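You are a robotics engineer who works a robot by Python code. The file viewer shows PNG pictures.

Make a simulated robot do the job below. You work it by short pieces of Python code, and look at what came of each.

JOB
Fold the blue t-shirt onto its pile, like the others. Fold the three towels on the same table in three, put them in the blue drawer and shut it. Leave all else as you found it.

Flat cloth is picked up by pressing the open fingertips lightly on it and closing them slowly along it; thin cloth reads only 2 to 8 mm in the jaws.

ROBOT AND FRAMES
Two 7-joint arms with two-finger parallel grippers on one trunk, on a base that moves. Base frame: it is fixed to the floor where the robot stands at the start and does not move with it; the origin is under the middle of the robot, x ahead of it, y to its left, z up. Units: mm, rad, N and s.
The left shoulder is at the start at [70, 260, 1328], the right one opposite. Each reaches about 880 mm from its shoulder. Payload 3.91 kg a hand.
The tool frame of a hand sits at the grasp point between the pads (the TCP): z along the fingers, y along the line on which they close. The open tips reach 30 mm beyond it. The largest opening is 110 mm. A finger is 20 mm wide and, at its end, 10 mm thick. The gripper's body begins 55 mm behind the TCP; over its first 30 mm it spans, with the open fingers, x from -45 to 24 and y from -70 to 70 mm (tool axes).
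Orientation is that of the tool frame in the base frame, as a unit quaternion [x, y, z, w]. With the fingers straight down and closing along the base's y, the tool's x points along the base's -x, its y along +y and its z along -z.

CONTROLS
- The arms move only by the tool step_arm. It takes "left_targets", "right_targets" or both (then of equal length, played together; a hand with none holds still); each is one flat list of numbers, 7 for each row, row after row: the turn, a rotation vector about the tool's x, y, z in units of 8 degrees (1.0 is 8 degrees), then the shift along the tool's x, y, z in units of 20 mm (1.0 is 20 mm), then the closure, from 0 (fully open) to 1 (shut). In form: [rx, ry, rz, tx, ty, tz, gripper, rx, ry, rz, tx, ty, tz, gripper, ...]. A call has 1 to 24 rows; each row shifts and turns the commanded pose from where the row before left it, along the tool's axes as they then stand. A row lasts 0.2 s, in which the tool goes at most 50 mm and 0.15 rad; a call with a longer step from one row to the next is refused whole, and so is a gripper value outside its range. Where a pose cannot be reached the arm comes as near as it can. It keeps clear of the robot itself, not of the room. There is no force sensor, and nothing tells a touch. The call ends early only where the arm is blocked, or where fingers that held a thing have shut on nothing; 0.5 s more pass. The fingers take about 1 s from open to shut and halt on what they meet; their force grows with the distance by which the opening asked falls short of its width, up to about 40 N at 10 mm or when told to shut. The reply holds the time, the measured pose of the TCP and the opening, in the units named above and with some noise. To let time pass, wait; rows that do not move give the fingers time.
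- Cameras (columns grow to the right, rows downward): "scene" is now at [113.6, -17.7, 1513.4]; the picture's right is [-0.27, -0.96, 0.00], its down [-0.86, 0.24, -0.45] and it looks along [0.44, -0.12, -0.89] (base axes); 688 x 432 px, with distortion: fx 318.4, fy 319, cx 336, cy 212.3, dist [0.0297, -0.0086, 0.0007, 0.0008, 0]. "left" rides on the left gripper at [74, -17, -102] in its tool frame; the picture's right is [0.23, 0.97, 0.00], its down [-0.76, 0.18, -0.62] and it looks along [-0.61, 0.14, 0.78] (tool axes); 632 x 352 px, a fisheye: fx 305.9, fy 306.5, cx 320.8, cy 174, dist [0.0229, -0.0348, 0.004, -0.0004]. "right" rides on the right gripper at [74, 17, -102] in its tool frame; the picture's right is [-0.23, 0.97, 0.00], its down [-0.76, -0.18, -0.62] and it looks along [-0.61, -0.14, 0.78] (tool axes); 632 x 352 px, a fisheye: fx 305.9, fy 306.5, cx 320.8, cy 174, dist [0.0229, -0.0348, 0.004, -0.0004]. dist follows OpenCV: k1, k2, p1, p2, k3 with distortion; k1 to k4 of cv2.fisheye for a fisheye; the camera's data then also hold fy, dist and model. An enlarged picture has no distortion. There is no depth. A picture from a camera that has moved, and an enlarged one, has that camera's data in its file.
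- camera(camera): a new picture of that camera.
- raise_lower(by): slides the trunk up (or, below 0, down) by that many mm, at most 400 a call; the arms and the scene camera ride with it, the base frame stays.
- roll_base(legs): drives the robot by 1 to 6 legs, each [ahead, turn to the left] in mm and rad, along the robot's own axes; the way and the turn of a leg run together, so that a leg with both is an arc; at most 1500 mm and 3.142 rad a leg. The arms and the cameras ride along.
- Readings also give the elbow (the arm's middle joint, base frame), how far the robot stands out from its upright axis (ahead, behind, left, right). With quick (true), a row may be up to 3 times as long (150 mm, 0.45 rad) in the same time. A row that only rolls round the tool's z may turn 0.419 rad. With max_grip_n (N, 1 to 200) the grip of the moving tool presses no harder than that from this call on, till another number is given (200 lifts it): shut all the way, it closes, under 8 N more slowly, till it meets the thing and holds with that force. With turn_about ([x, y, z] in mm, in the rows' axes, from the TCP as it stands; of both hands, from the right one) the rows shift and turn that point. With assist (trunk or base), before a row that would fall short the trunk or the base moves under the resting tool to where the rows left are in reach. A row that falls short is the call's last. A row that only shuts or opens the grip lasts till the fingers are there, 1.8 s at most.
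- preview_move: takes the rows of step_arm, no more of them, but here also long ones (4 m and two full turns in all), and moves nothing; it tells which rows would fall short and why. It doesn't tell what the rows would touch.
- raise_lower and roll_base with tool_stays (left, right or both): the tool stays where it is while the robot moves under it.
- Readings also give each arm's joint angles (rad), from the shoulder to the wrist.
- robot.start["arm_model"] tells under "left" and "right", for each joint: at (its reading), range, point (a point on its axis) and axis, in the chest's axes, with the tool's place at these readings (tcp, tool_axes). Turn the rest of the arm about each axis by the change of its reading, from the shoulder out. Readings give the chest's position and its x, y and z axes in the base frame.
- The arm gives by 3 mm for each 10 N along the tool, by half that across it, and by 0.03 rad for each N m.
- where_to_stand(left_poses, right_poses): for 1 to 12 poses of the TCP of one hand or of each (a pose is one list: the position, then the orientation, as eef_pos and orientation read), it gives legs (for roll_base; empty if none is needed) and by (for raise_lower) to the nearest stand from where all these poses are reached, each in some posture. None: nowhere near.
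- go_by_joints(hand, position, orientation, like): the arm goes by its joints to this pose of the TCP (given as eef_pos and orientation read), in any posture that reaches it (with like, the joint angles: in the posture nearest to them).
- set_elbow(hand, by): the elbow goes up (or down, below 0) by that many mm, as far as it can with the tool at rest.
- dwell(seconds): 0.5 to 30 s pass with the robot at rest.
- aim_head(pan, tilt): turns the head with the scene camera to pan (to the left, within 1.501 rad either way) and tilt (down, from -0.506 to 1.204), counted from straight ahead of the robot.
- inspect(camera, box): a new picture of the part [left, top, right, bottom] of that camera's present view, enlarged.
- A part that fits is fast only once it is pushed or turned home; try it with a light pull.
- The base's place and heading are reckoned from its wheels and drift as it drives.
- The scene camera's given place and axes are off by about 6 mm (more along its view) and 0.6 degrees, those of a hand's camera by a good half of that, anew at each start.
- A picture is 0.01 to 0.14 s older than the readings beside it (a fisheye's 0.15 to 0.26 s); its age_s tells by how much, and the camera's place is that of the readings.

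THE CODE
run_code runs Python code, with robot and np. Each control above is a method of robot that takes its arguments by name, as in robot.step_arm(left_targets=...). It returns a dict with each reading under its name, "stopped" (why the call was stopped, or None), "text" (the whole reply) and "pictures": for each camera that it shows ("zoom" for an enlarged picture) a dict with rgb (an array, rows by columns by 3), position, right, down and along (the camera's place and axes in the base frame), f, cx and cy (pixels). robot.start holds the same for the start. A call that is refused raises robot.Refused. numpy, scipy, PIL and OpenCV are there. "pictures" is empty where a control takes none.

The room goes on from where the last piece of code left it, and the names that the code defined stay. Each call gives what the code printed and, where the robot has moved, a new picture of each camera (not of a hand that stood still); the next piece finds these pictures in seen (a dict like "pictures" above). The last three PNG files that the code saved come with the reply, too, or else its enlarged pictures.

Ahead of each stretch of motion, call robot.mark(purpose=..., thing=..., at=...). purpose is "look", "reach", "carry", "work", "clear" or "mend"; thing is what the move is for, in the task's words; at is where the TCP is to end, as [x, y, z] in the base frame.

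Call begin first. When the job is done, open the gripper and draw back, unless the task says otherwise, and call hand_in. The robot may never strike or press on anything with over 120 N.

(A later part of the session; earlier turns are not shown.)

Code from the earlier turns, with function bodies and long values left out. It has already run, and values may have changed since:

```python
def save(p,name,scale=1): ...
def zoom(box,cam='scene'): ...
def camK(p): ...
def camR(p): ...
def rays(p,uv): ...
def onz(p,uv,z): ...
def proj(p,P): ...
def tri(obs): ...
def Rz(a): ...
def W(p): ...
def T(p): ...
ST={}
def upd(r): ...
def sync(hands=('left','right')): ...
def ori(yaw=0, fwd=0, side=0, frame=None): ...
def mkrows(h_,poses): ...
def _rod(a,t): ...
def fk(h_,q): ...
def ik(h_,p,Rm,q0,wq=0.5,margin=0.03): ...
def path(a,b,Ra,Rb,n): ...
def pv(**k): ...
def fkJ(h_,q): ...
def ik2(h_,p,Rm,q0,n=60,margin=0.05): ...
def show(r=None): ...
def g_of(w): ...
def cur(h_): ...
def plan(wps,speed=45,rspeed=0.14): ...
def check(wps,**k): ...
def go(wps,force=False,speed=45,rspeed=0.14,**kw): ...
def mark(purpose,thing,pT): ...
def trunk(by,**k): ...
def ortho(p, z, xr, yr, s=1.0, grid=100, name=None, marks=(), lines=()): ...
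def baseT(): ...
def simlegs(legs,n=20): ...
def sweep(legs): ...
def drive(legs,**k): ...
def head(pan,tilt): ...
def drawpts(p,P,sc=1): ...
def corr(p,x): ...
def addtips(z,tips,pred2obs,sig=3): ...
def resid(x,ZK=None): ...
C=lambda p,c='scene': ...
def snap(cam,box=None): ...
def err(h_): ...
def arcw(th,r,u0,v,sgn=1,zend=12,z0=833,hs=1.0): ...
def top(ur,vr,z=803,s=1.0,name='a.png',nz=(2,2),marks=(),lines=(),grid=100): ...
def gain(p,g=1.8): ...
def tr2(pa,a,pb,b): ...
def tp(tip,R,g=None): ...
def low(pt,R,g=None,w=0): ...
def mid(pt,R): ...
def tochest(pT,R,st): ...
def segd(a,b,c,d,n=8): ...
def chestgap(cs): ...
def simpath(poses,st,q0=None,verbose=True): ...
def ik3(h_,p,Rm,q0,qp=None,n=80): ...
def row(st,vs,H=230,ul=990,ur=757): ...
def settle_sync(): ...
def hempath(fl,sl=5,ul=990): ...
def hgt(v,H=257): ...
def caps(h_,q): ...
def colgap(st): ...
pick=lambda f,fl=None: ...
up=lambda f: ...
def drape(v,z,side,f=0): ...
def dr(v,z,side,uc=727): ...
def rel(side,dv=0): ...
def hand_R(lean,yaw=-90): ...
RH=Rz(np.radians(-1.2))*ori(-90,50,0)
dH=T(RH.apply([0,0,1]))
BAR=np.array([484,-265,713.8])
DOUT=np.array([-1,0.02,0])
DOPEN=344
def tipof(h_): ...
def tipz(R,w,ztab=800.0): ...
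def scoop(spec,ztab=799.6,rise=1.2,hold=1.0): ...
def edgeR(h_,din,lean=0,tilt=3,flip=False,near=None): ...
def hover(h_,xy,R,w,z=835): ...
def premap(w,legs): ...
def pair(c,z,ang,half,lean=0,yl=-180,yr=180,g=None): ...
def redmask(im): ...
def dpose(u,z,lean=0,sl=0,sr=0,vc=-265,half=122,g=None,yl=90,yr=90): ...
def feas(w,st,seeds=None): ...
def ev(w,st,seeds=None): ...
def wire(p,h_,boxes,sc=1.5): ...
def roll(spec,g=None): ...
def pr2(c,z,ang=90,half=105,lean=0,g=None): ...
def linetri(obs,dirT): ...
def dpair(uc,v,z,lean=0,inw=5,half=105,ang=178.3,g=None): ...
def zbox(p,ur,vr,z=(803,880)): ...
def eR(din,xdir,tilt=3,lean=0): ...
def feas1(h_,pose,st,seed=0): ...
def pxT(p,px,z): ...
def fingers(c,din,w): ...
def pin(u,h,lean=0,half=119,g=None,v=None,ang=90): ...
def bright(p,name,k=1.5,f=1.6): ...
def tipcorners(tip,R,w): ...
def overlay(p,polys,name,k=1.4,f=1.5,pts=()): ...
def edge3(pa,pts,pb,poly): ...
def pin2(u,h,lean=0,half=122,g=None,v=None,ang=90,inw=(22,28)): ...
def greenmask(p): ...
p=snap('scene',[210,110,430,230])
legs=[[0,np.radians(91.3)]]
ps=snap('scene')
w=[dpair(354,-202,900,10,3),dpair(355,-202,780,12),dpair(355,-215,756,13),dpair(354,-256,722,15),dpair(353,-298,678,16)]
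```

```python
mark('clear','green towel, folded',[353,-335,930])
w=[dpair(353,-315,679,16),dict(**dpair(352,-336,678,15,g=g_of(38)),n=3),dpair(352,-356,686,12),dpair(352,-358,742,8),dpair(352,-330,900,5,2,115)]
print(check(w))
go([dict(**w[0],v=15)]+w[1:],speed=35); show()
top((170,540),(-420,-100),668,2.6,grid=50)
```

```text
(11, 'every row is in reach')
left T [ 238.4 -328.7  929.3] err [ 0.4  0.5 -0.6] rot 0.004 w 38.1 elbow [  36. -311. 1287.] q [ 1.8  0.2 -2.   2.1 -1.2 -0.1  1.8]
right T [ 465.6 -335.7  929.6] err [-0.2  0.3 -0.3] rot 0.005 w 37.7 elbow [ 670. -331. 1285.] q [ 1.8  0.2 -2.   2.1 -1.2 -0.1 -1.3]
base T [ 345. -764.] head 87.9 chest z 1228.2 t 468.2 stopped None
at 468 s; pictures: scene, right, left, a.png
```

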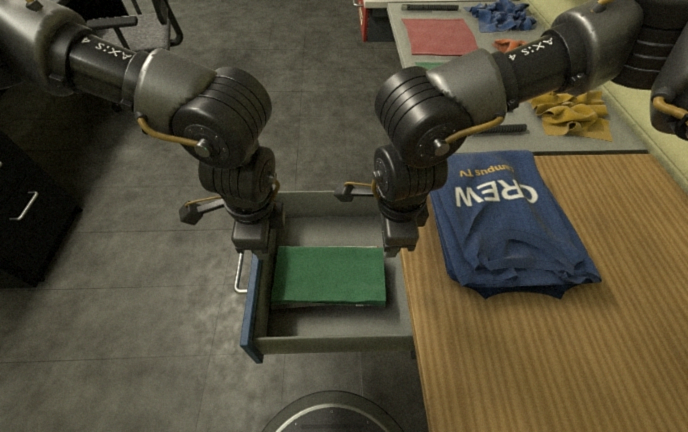

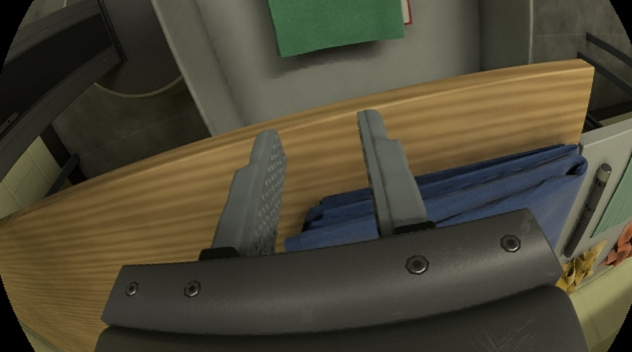

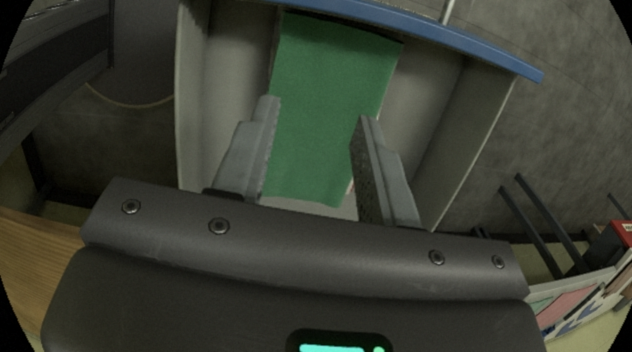

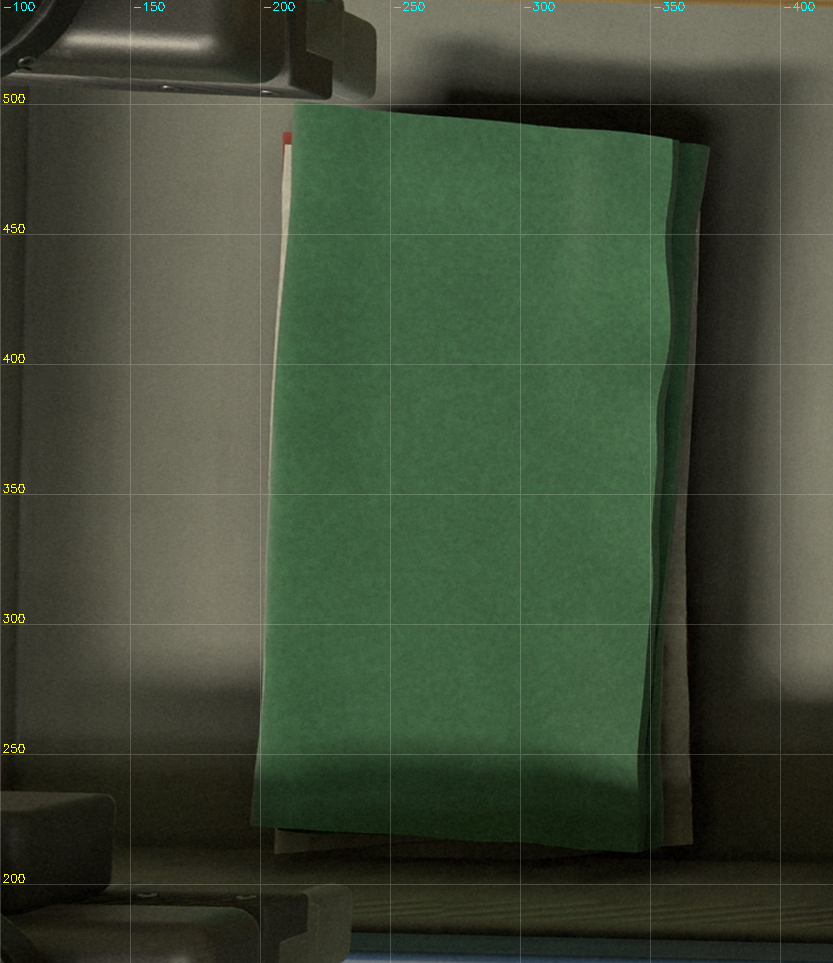

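```python
top((100,230),(-380,-150),713.8,4,grid=20,nz=(1,1))
p=snap('scene',[405,140,615,310]); bright(p,'b.png',1.3,1.4)
print(BAR,DOUT,DOPEN,dH,RH.as_quat())
for d in (344,250,150,50,0):
    P=np.array(BAR)-15*dH+d*np.array(DOUT)
    print(d,P.round(),feas1('left',(P,RH),(345,-764,87.9,1228),seed=0))
```

```text
[ 484.  -265.   713.8] [-1.  0.  0.] 344 [ 0.8 -0.  -0.6] [0.5 0.7 0.3 0.2]
344 [ 129. -258.  723.] (0, 109, array([ 1. ,  0.8, -1.7,  1.3, -0.5,  0.5, -1. ]))
250 [ 223. -260.  723.] (0, 98, array([ 1. ,  0.6, -1.7,  1.3, -0.4,  0.4, -0.9]))
150 [ 323. -262.  723.] (0, 82, array([ 1. ,  0.4, -1.7,  1.3, -0.4,  0.2, -0.8]))
50 [ 423. -264.  723.] (0, 60, array([ 1. ,  0.2, -1.7,  1.2, -0.4,  0.2, -0.7]))
0 [ 473. -265.  723.] (0, 48, array([ 1. ,  0.1, -1.7,  1.1, -0.4,  0.1, -0.7]))
at 468 s; pictures: a.png, b.png
```

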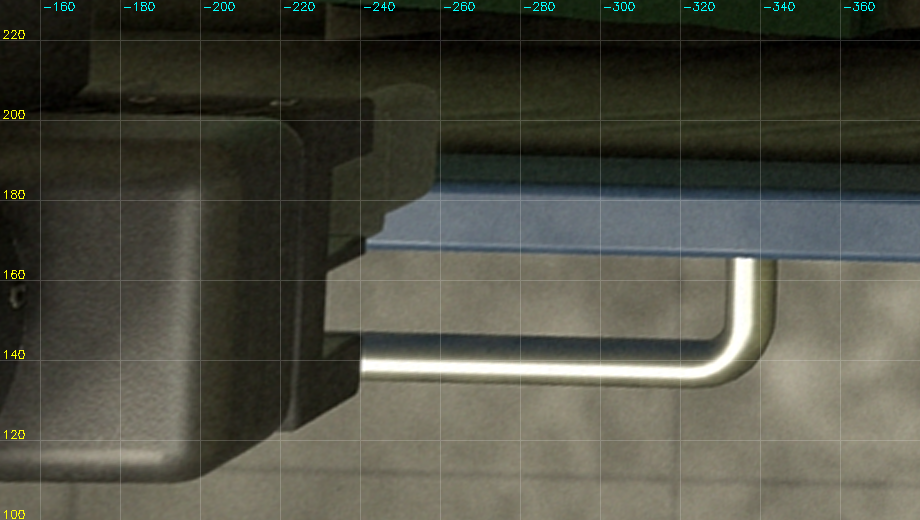

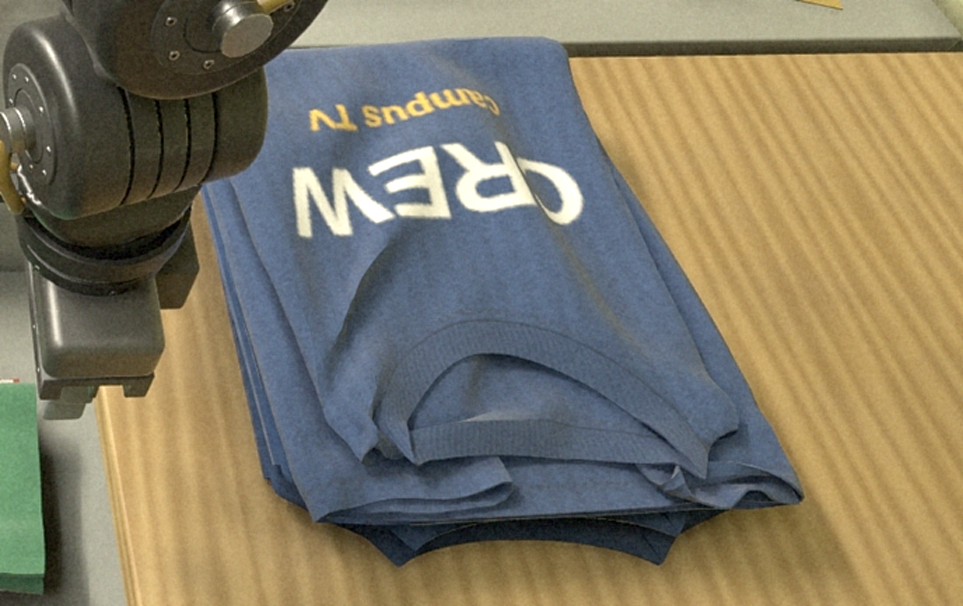

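```python
BAR=np.array(BAR,float); DOUT=np.array(DOUT,float)
PH=lambda d: BAR-15*dH+d*DOUT
mark('reach','blue drawer handle',PH(343))
w=[dict(left=([150,-300,930],ori(-40,16,0),g_of(36)),right=tp([560,-365,975],ori(-10,0,0),g_of(46))),
   dict(left=([75,-270,860],ori(-75,38,0),g_of(34)),right=tp([660,-395,1000],ori(-20,0,0),g_of(46))),
   dict(left=(PH(343)-50*dH,RH,g_of(32)))]
print(check(w+[dict(left=(PH(343),RH,g_of(32))),dict(left=(PH(-6),RH,1))]))
go(w); show()
pl=snap('left')
bar=[W([141+0.02*(v+258),v,713.8]) for v in (-190,-325)]
overlay(pl,[bar]+tipcorners(PH(343)+30*dH,RH,32),'a.png',1.2,1.6)
```

```text
(25, 'every row is in reach')
left T [  91.  -256.9  754.7] err [-0.2  0.2 -0.9] rot 0.007 w 32.3 elbow [-165. -421. 1114.] q [ 1.2  0.8 -2.1  1.4 -0.2  0.6 -0.8]
right T [ 659.7 -394.9 1030.6] err [-0.3  0.1  0.6] rot 0.005 w 44.9 elbow [ 876. -470. 1362.] q [ 2.1  0.8 -2.1  2.4 -1.2  0.2 -1.3]
base T [ 345. -764.] head 87.9 chest z 1229.0 t 471.6 stopped None
at 472 s; pictures: scene, right, left, a.png
```

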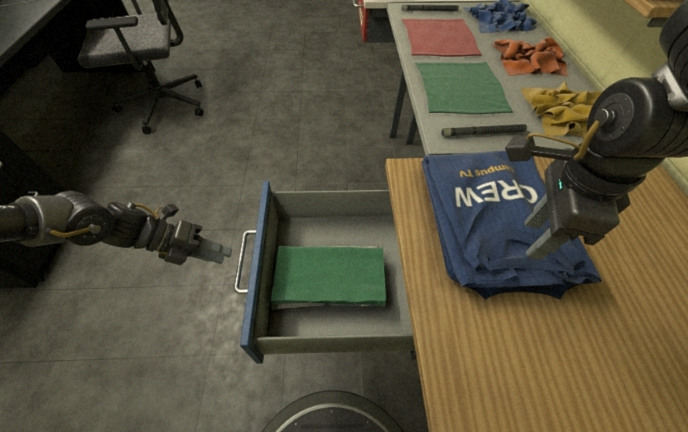

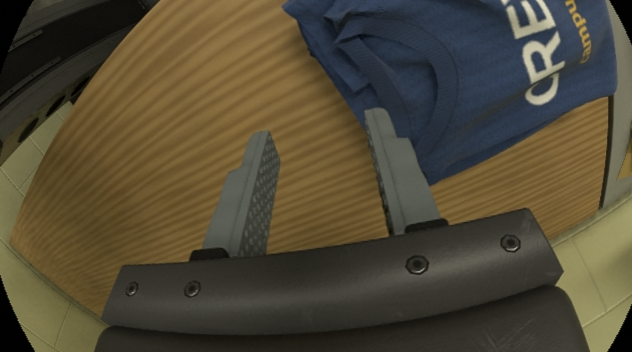

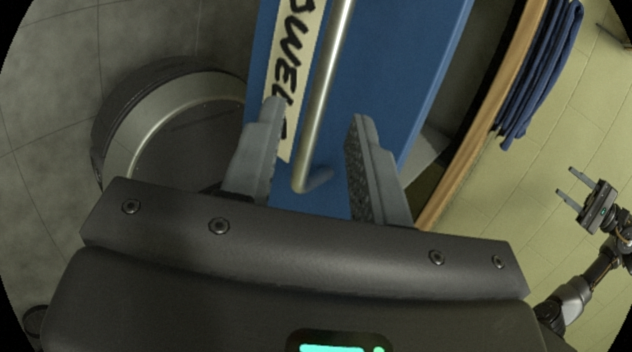

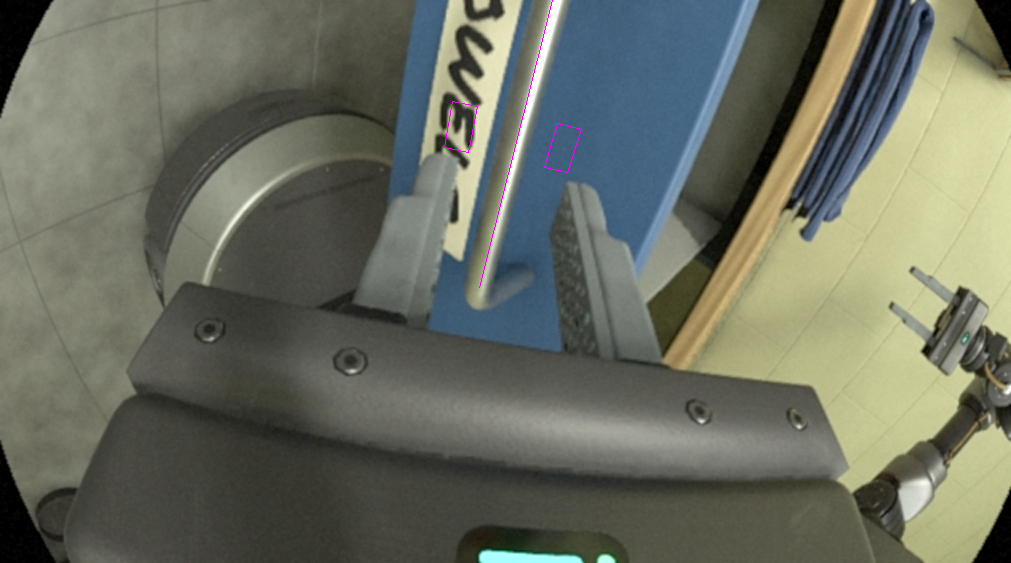

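```python
go([dict(left=(PH(343),RH,g_of(30)),v=25),dict(left=(PH(343),RH,1)),dict(left=(None,),n=1)]); show()
mark('work','blue drawer',PH(0))
go([dict(left=(PH(323),RH,1),v=12),dict(left=(PH(45),RH,1),v=24),dict(left=(PH(14),RH,1),v=12)]); show()
print(err('left'))
```

```text
left T [ 131.6 -257.9  724.3] err [2.1 0.  0.9] rot 0.004 w 11.6 elbow [-136. -410. 1085.] q [ 1.1  0.7 -2.   1.3 -0.2  0.6 -0.8]
right T [ 659.8 -395.7 1030.4] err [-0.2 -0.7  0.4] rot 0.005 w 44.9 elbow [ 876. -470. 1362.] q [ 2.1  0.8 -2.1  2.4 -1.2  0.2 -1.3]
base T [ 345. -764.] head 87.9 chest z 1228.9 t 473.1 stopped None
left T [ 454.2 -265.3  724.3] err [-4.3 -0.8  0.9] rot 0.009 w 11.6 elbow [  82. -359. 1030.] q [ 1.1  0.1 -1.9  1.1 -0.3  0.2 -0.6]
right T [ 658.7 -396.1 1031. ] err [-1.3 -1.1  1. ] rot 0.003 w 44.9 elbow [ 875. -471. 1362.] q [ 2.1  0.8 -2.1  2.4 -1.2  0.2 -1.3]
base T [ 345. -764.] head 87.9 chest z 1228.0 t 476.9 stopped None
[-4.3 -0.8  0.9]
at 477 s; pictures: scene, left
```

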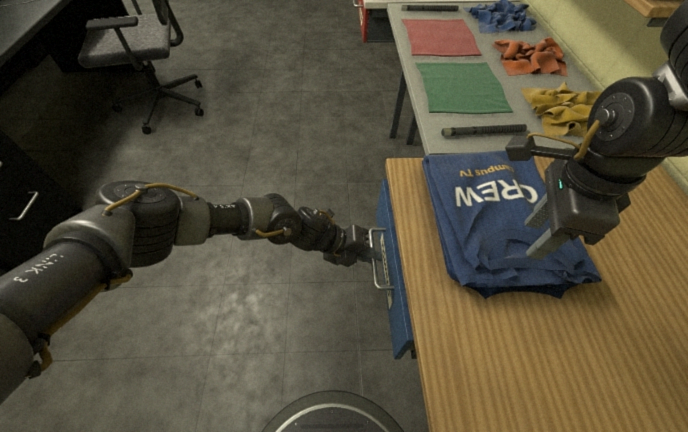

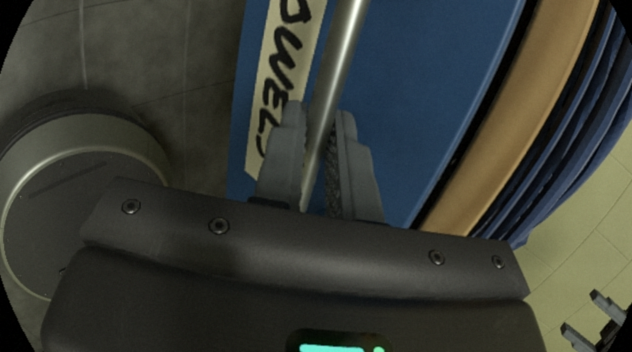

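```python
for d in (-4,-8,-11):
    go([dict(left=(PH(d),RH,1),v=6)])
    e_=err('left'); print(d,T(ST['left_eef_pos']).round(1),e_)
    if e_[0]<-7: break
show()
z=snap('scene',[365,170,435,370]); bright(z,'a.png',1.3,1.3)
```

```text
-4 [ 471.2 -265.7  724.3] [-5.3 -0.9  0.9]
-8 [ 475.5 -265.8  724.3] [-5.  -0.9  0.9]
-11 [ 476.  -265.8  724.3] [-7.6 -0.8  0.9]
left T [ 476.  -265.8  724.3] err [-7.6 -0.8  0.9] rot 0.008 w 11.6 elbow [ 103. -361. 1028.] q [ 1.   0.1 -1.9  1.1 -0.3  0.2 -0.6]
right T [ 657.7 -396.3 1031.5] err [-2.3 -1.3  1.5] rot 0.004 w 44.9 elbow [ 876. -470. 1362.] q [ 2.1  0.8 -2.1  2.4 -1.2  0.2 -1.3]
base T [ 345. -764.] head 87.9 chest z 1228.0 t 479.3 stopped None
at 479 s; pictures: scene, left, a.png
```

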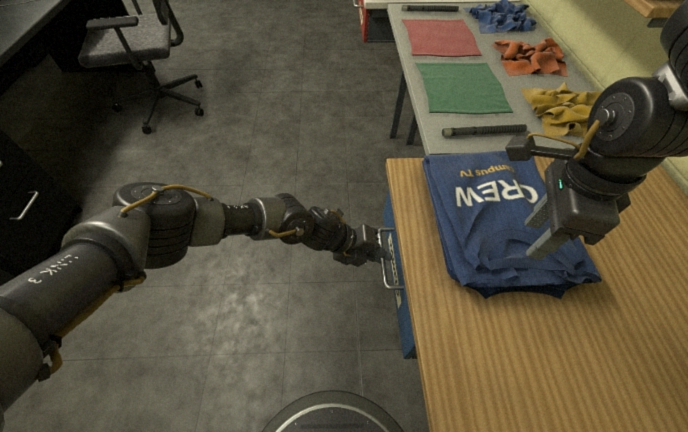

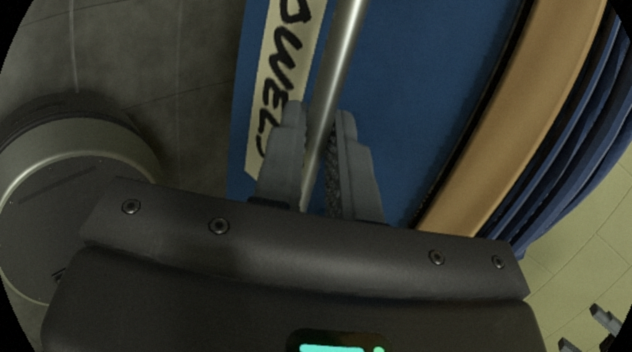

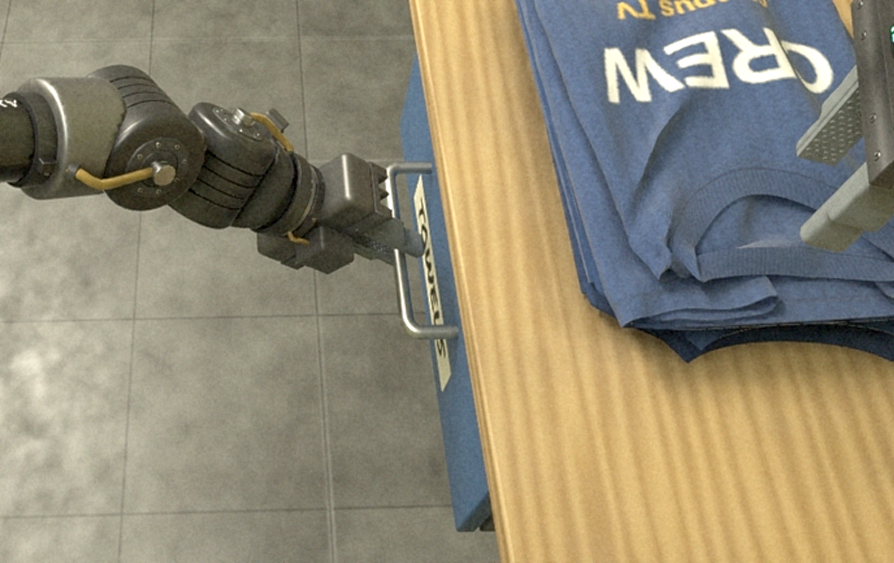

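```python
mark('clear','blue drawer',[290,-300,900])
w=[dict(left=(PH(-5),RH,1),n=1),dict(left=(PH(-4),RH,g_of(32)),n=3),dict(left=(PH(-4)-55*dH,RH,g_of(36)),v=28),dict(left=([290,-300,900],ori(-85,30,0),0),right=(None,None,0))]
print(check(w))
go(w); show()
top((440,560),(-380,-150),713.8,4,grid=20,nz=(1,1))
z=snap('scene',[365,170,435,370]); bright(z,'b.png',1.3,1.3)
```

```text
(11, 'every row is in reach')
left T [ 289.5 -300.2  899.5] err [-0.5 -0.2 -0.5] rot 0.006 w 109.5 elbow [ -64. -334. 1204.] q [ 1.5  0.5 -1.9  2.  -0.7 -0.1 -0.1]
right T [ 659.6 -394.9 1030.3] err [-0.4  0.1  0.3] rot 0.007 w 110.2 elbow [ 876. -470. 1361.] q [ 2.1  0.8 -2.1  2.4 -1.2  0.2 -1.3]
base T [ 345. -764.] head 87.9 chest z 1228.4 t 482.0 stopped None
at 482 s; pictures: scene, right, left, a.png, b.png
```

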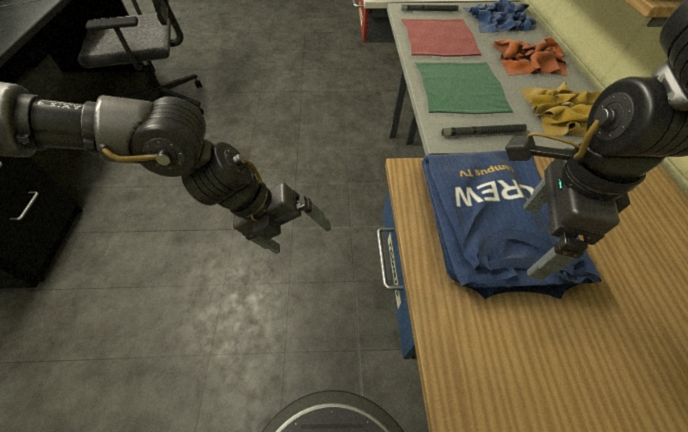

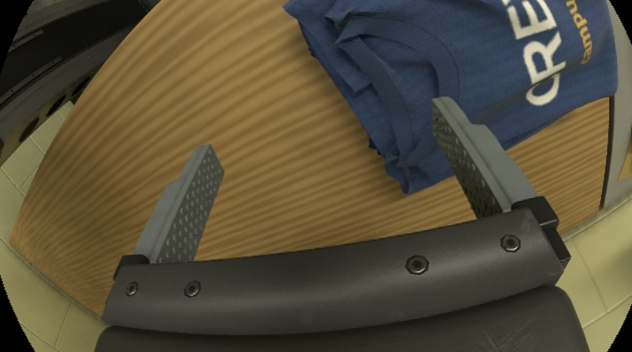

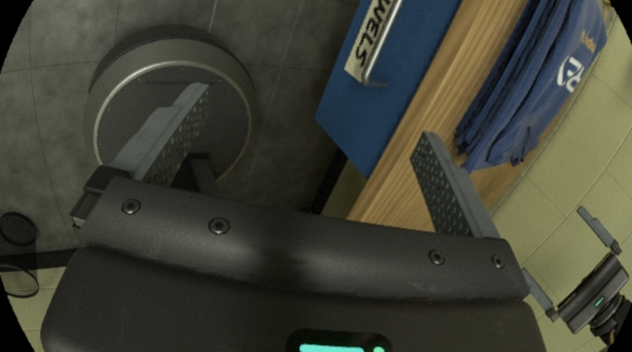

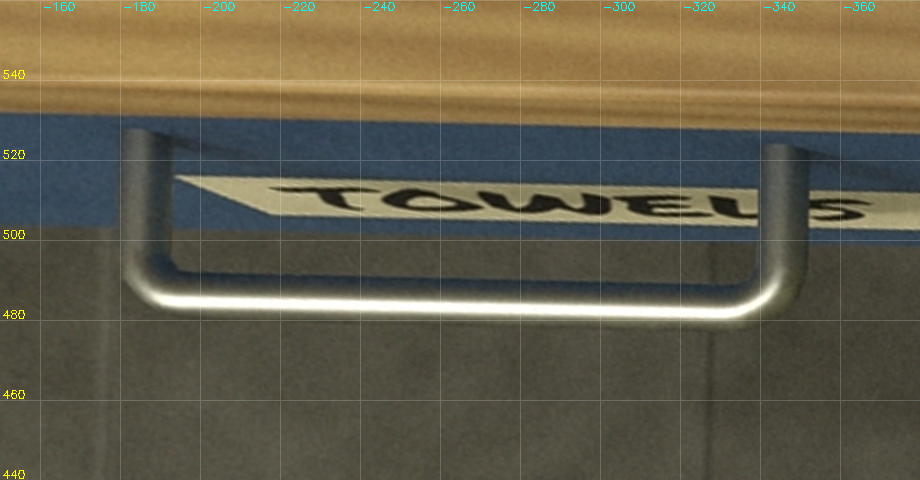

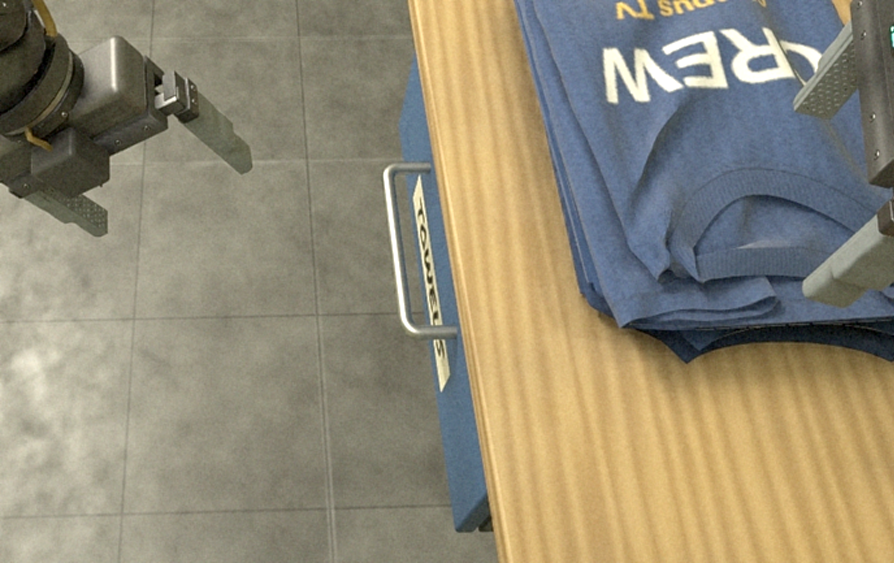

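Request:
hand_in()

```text
Handed in.
```

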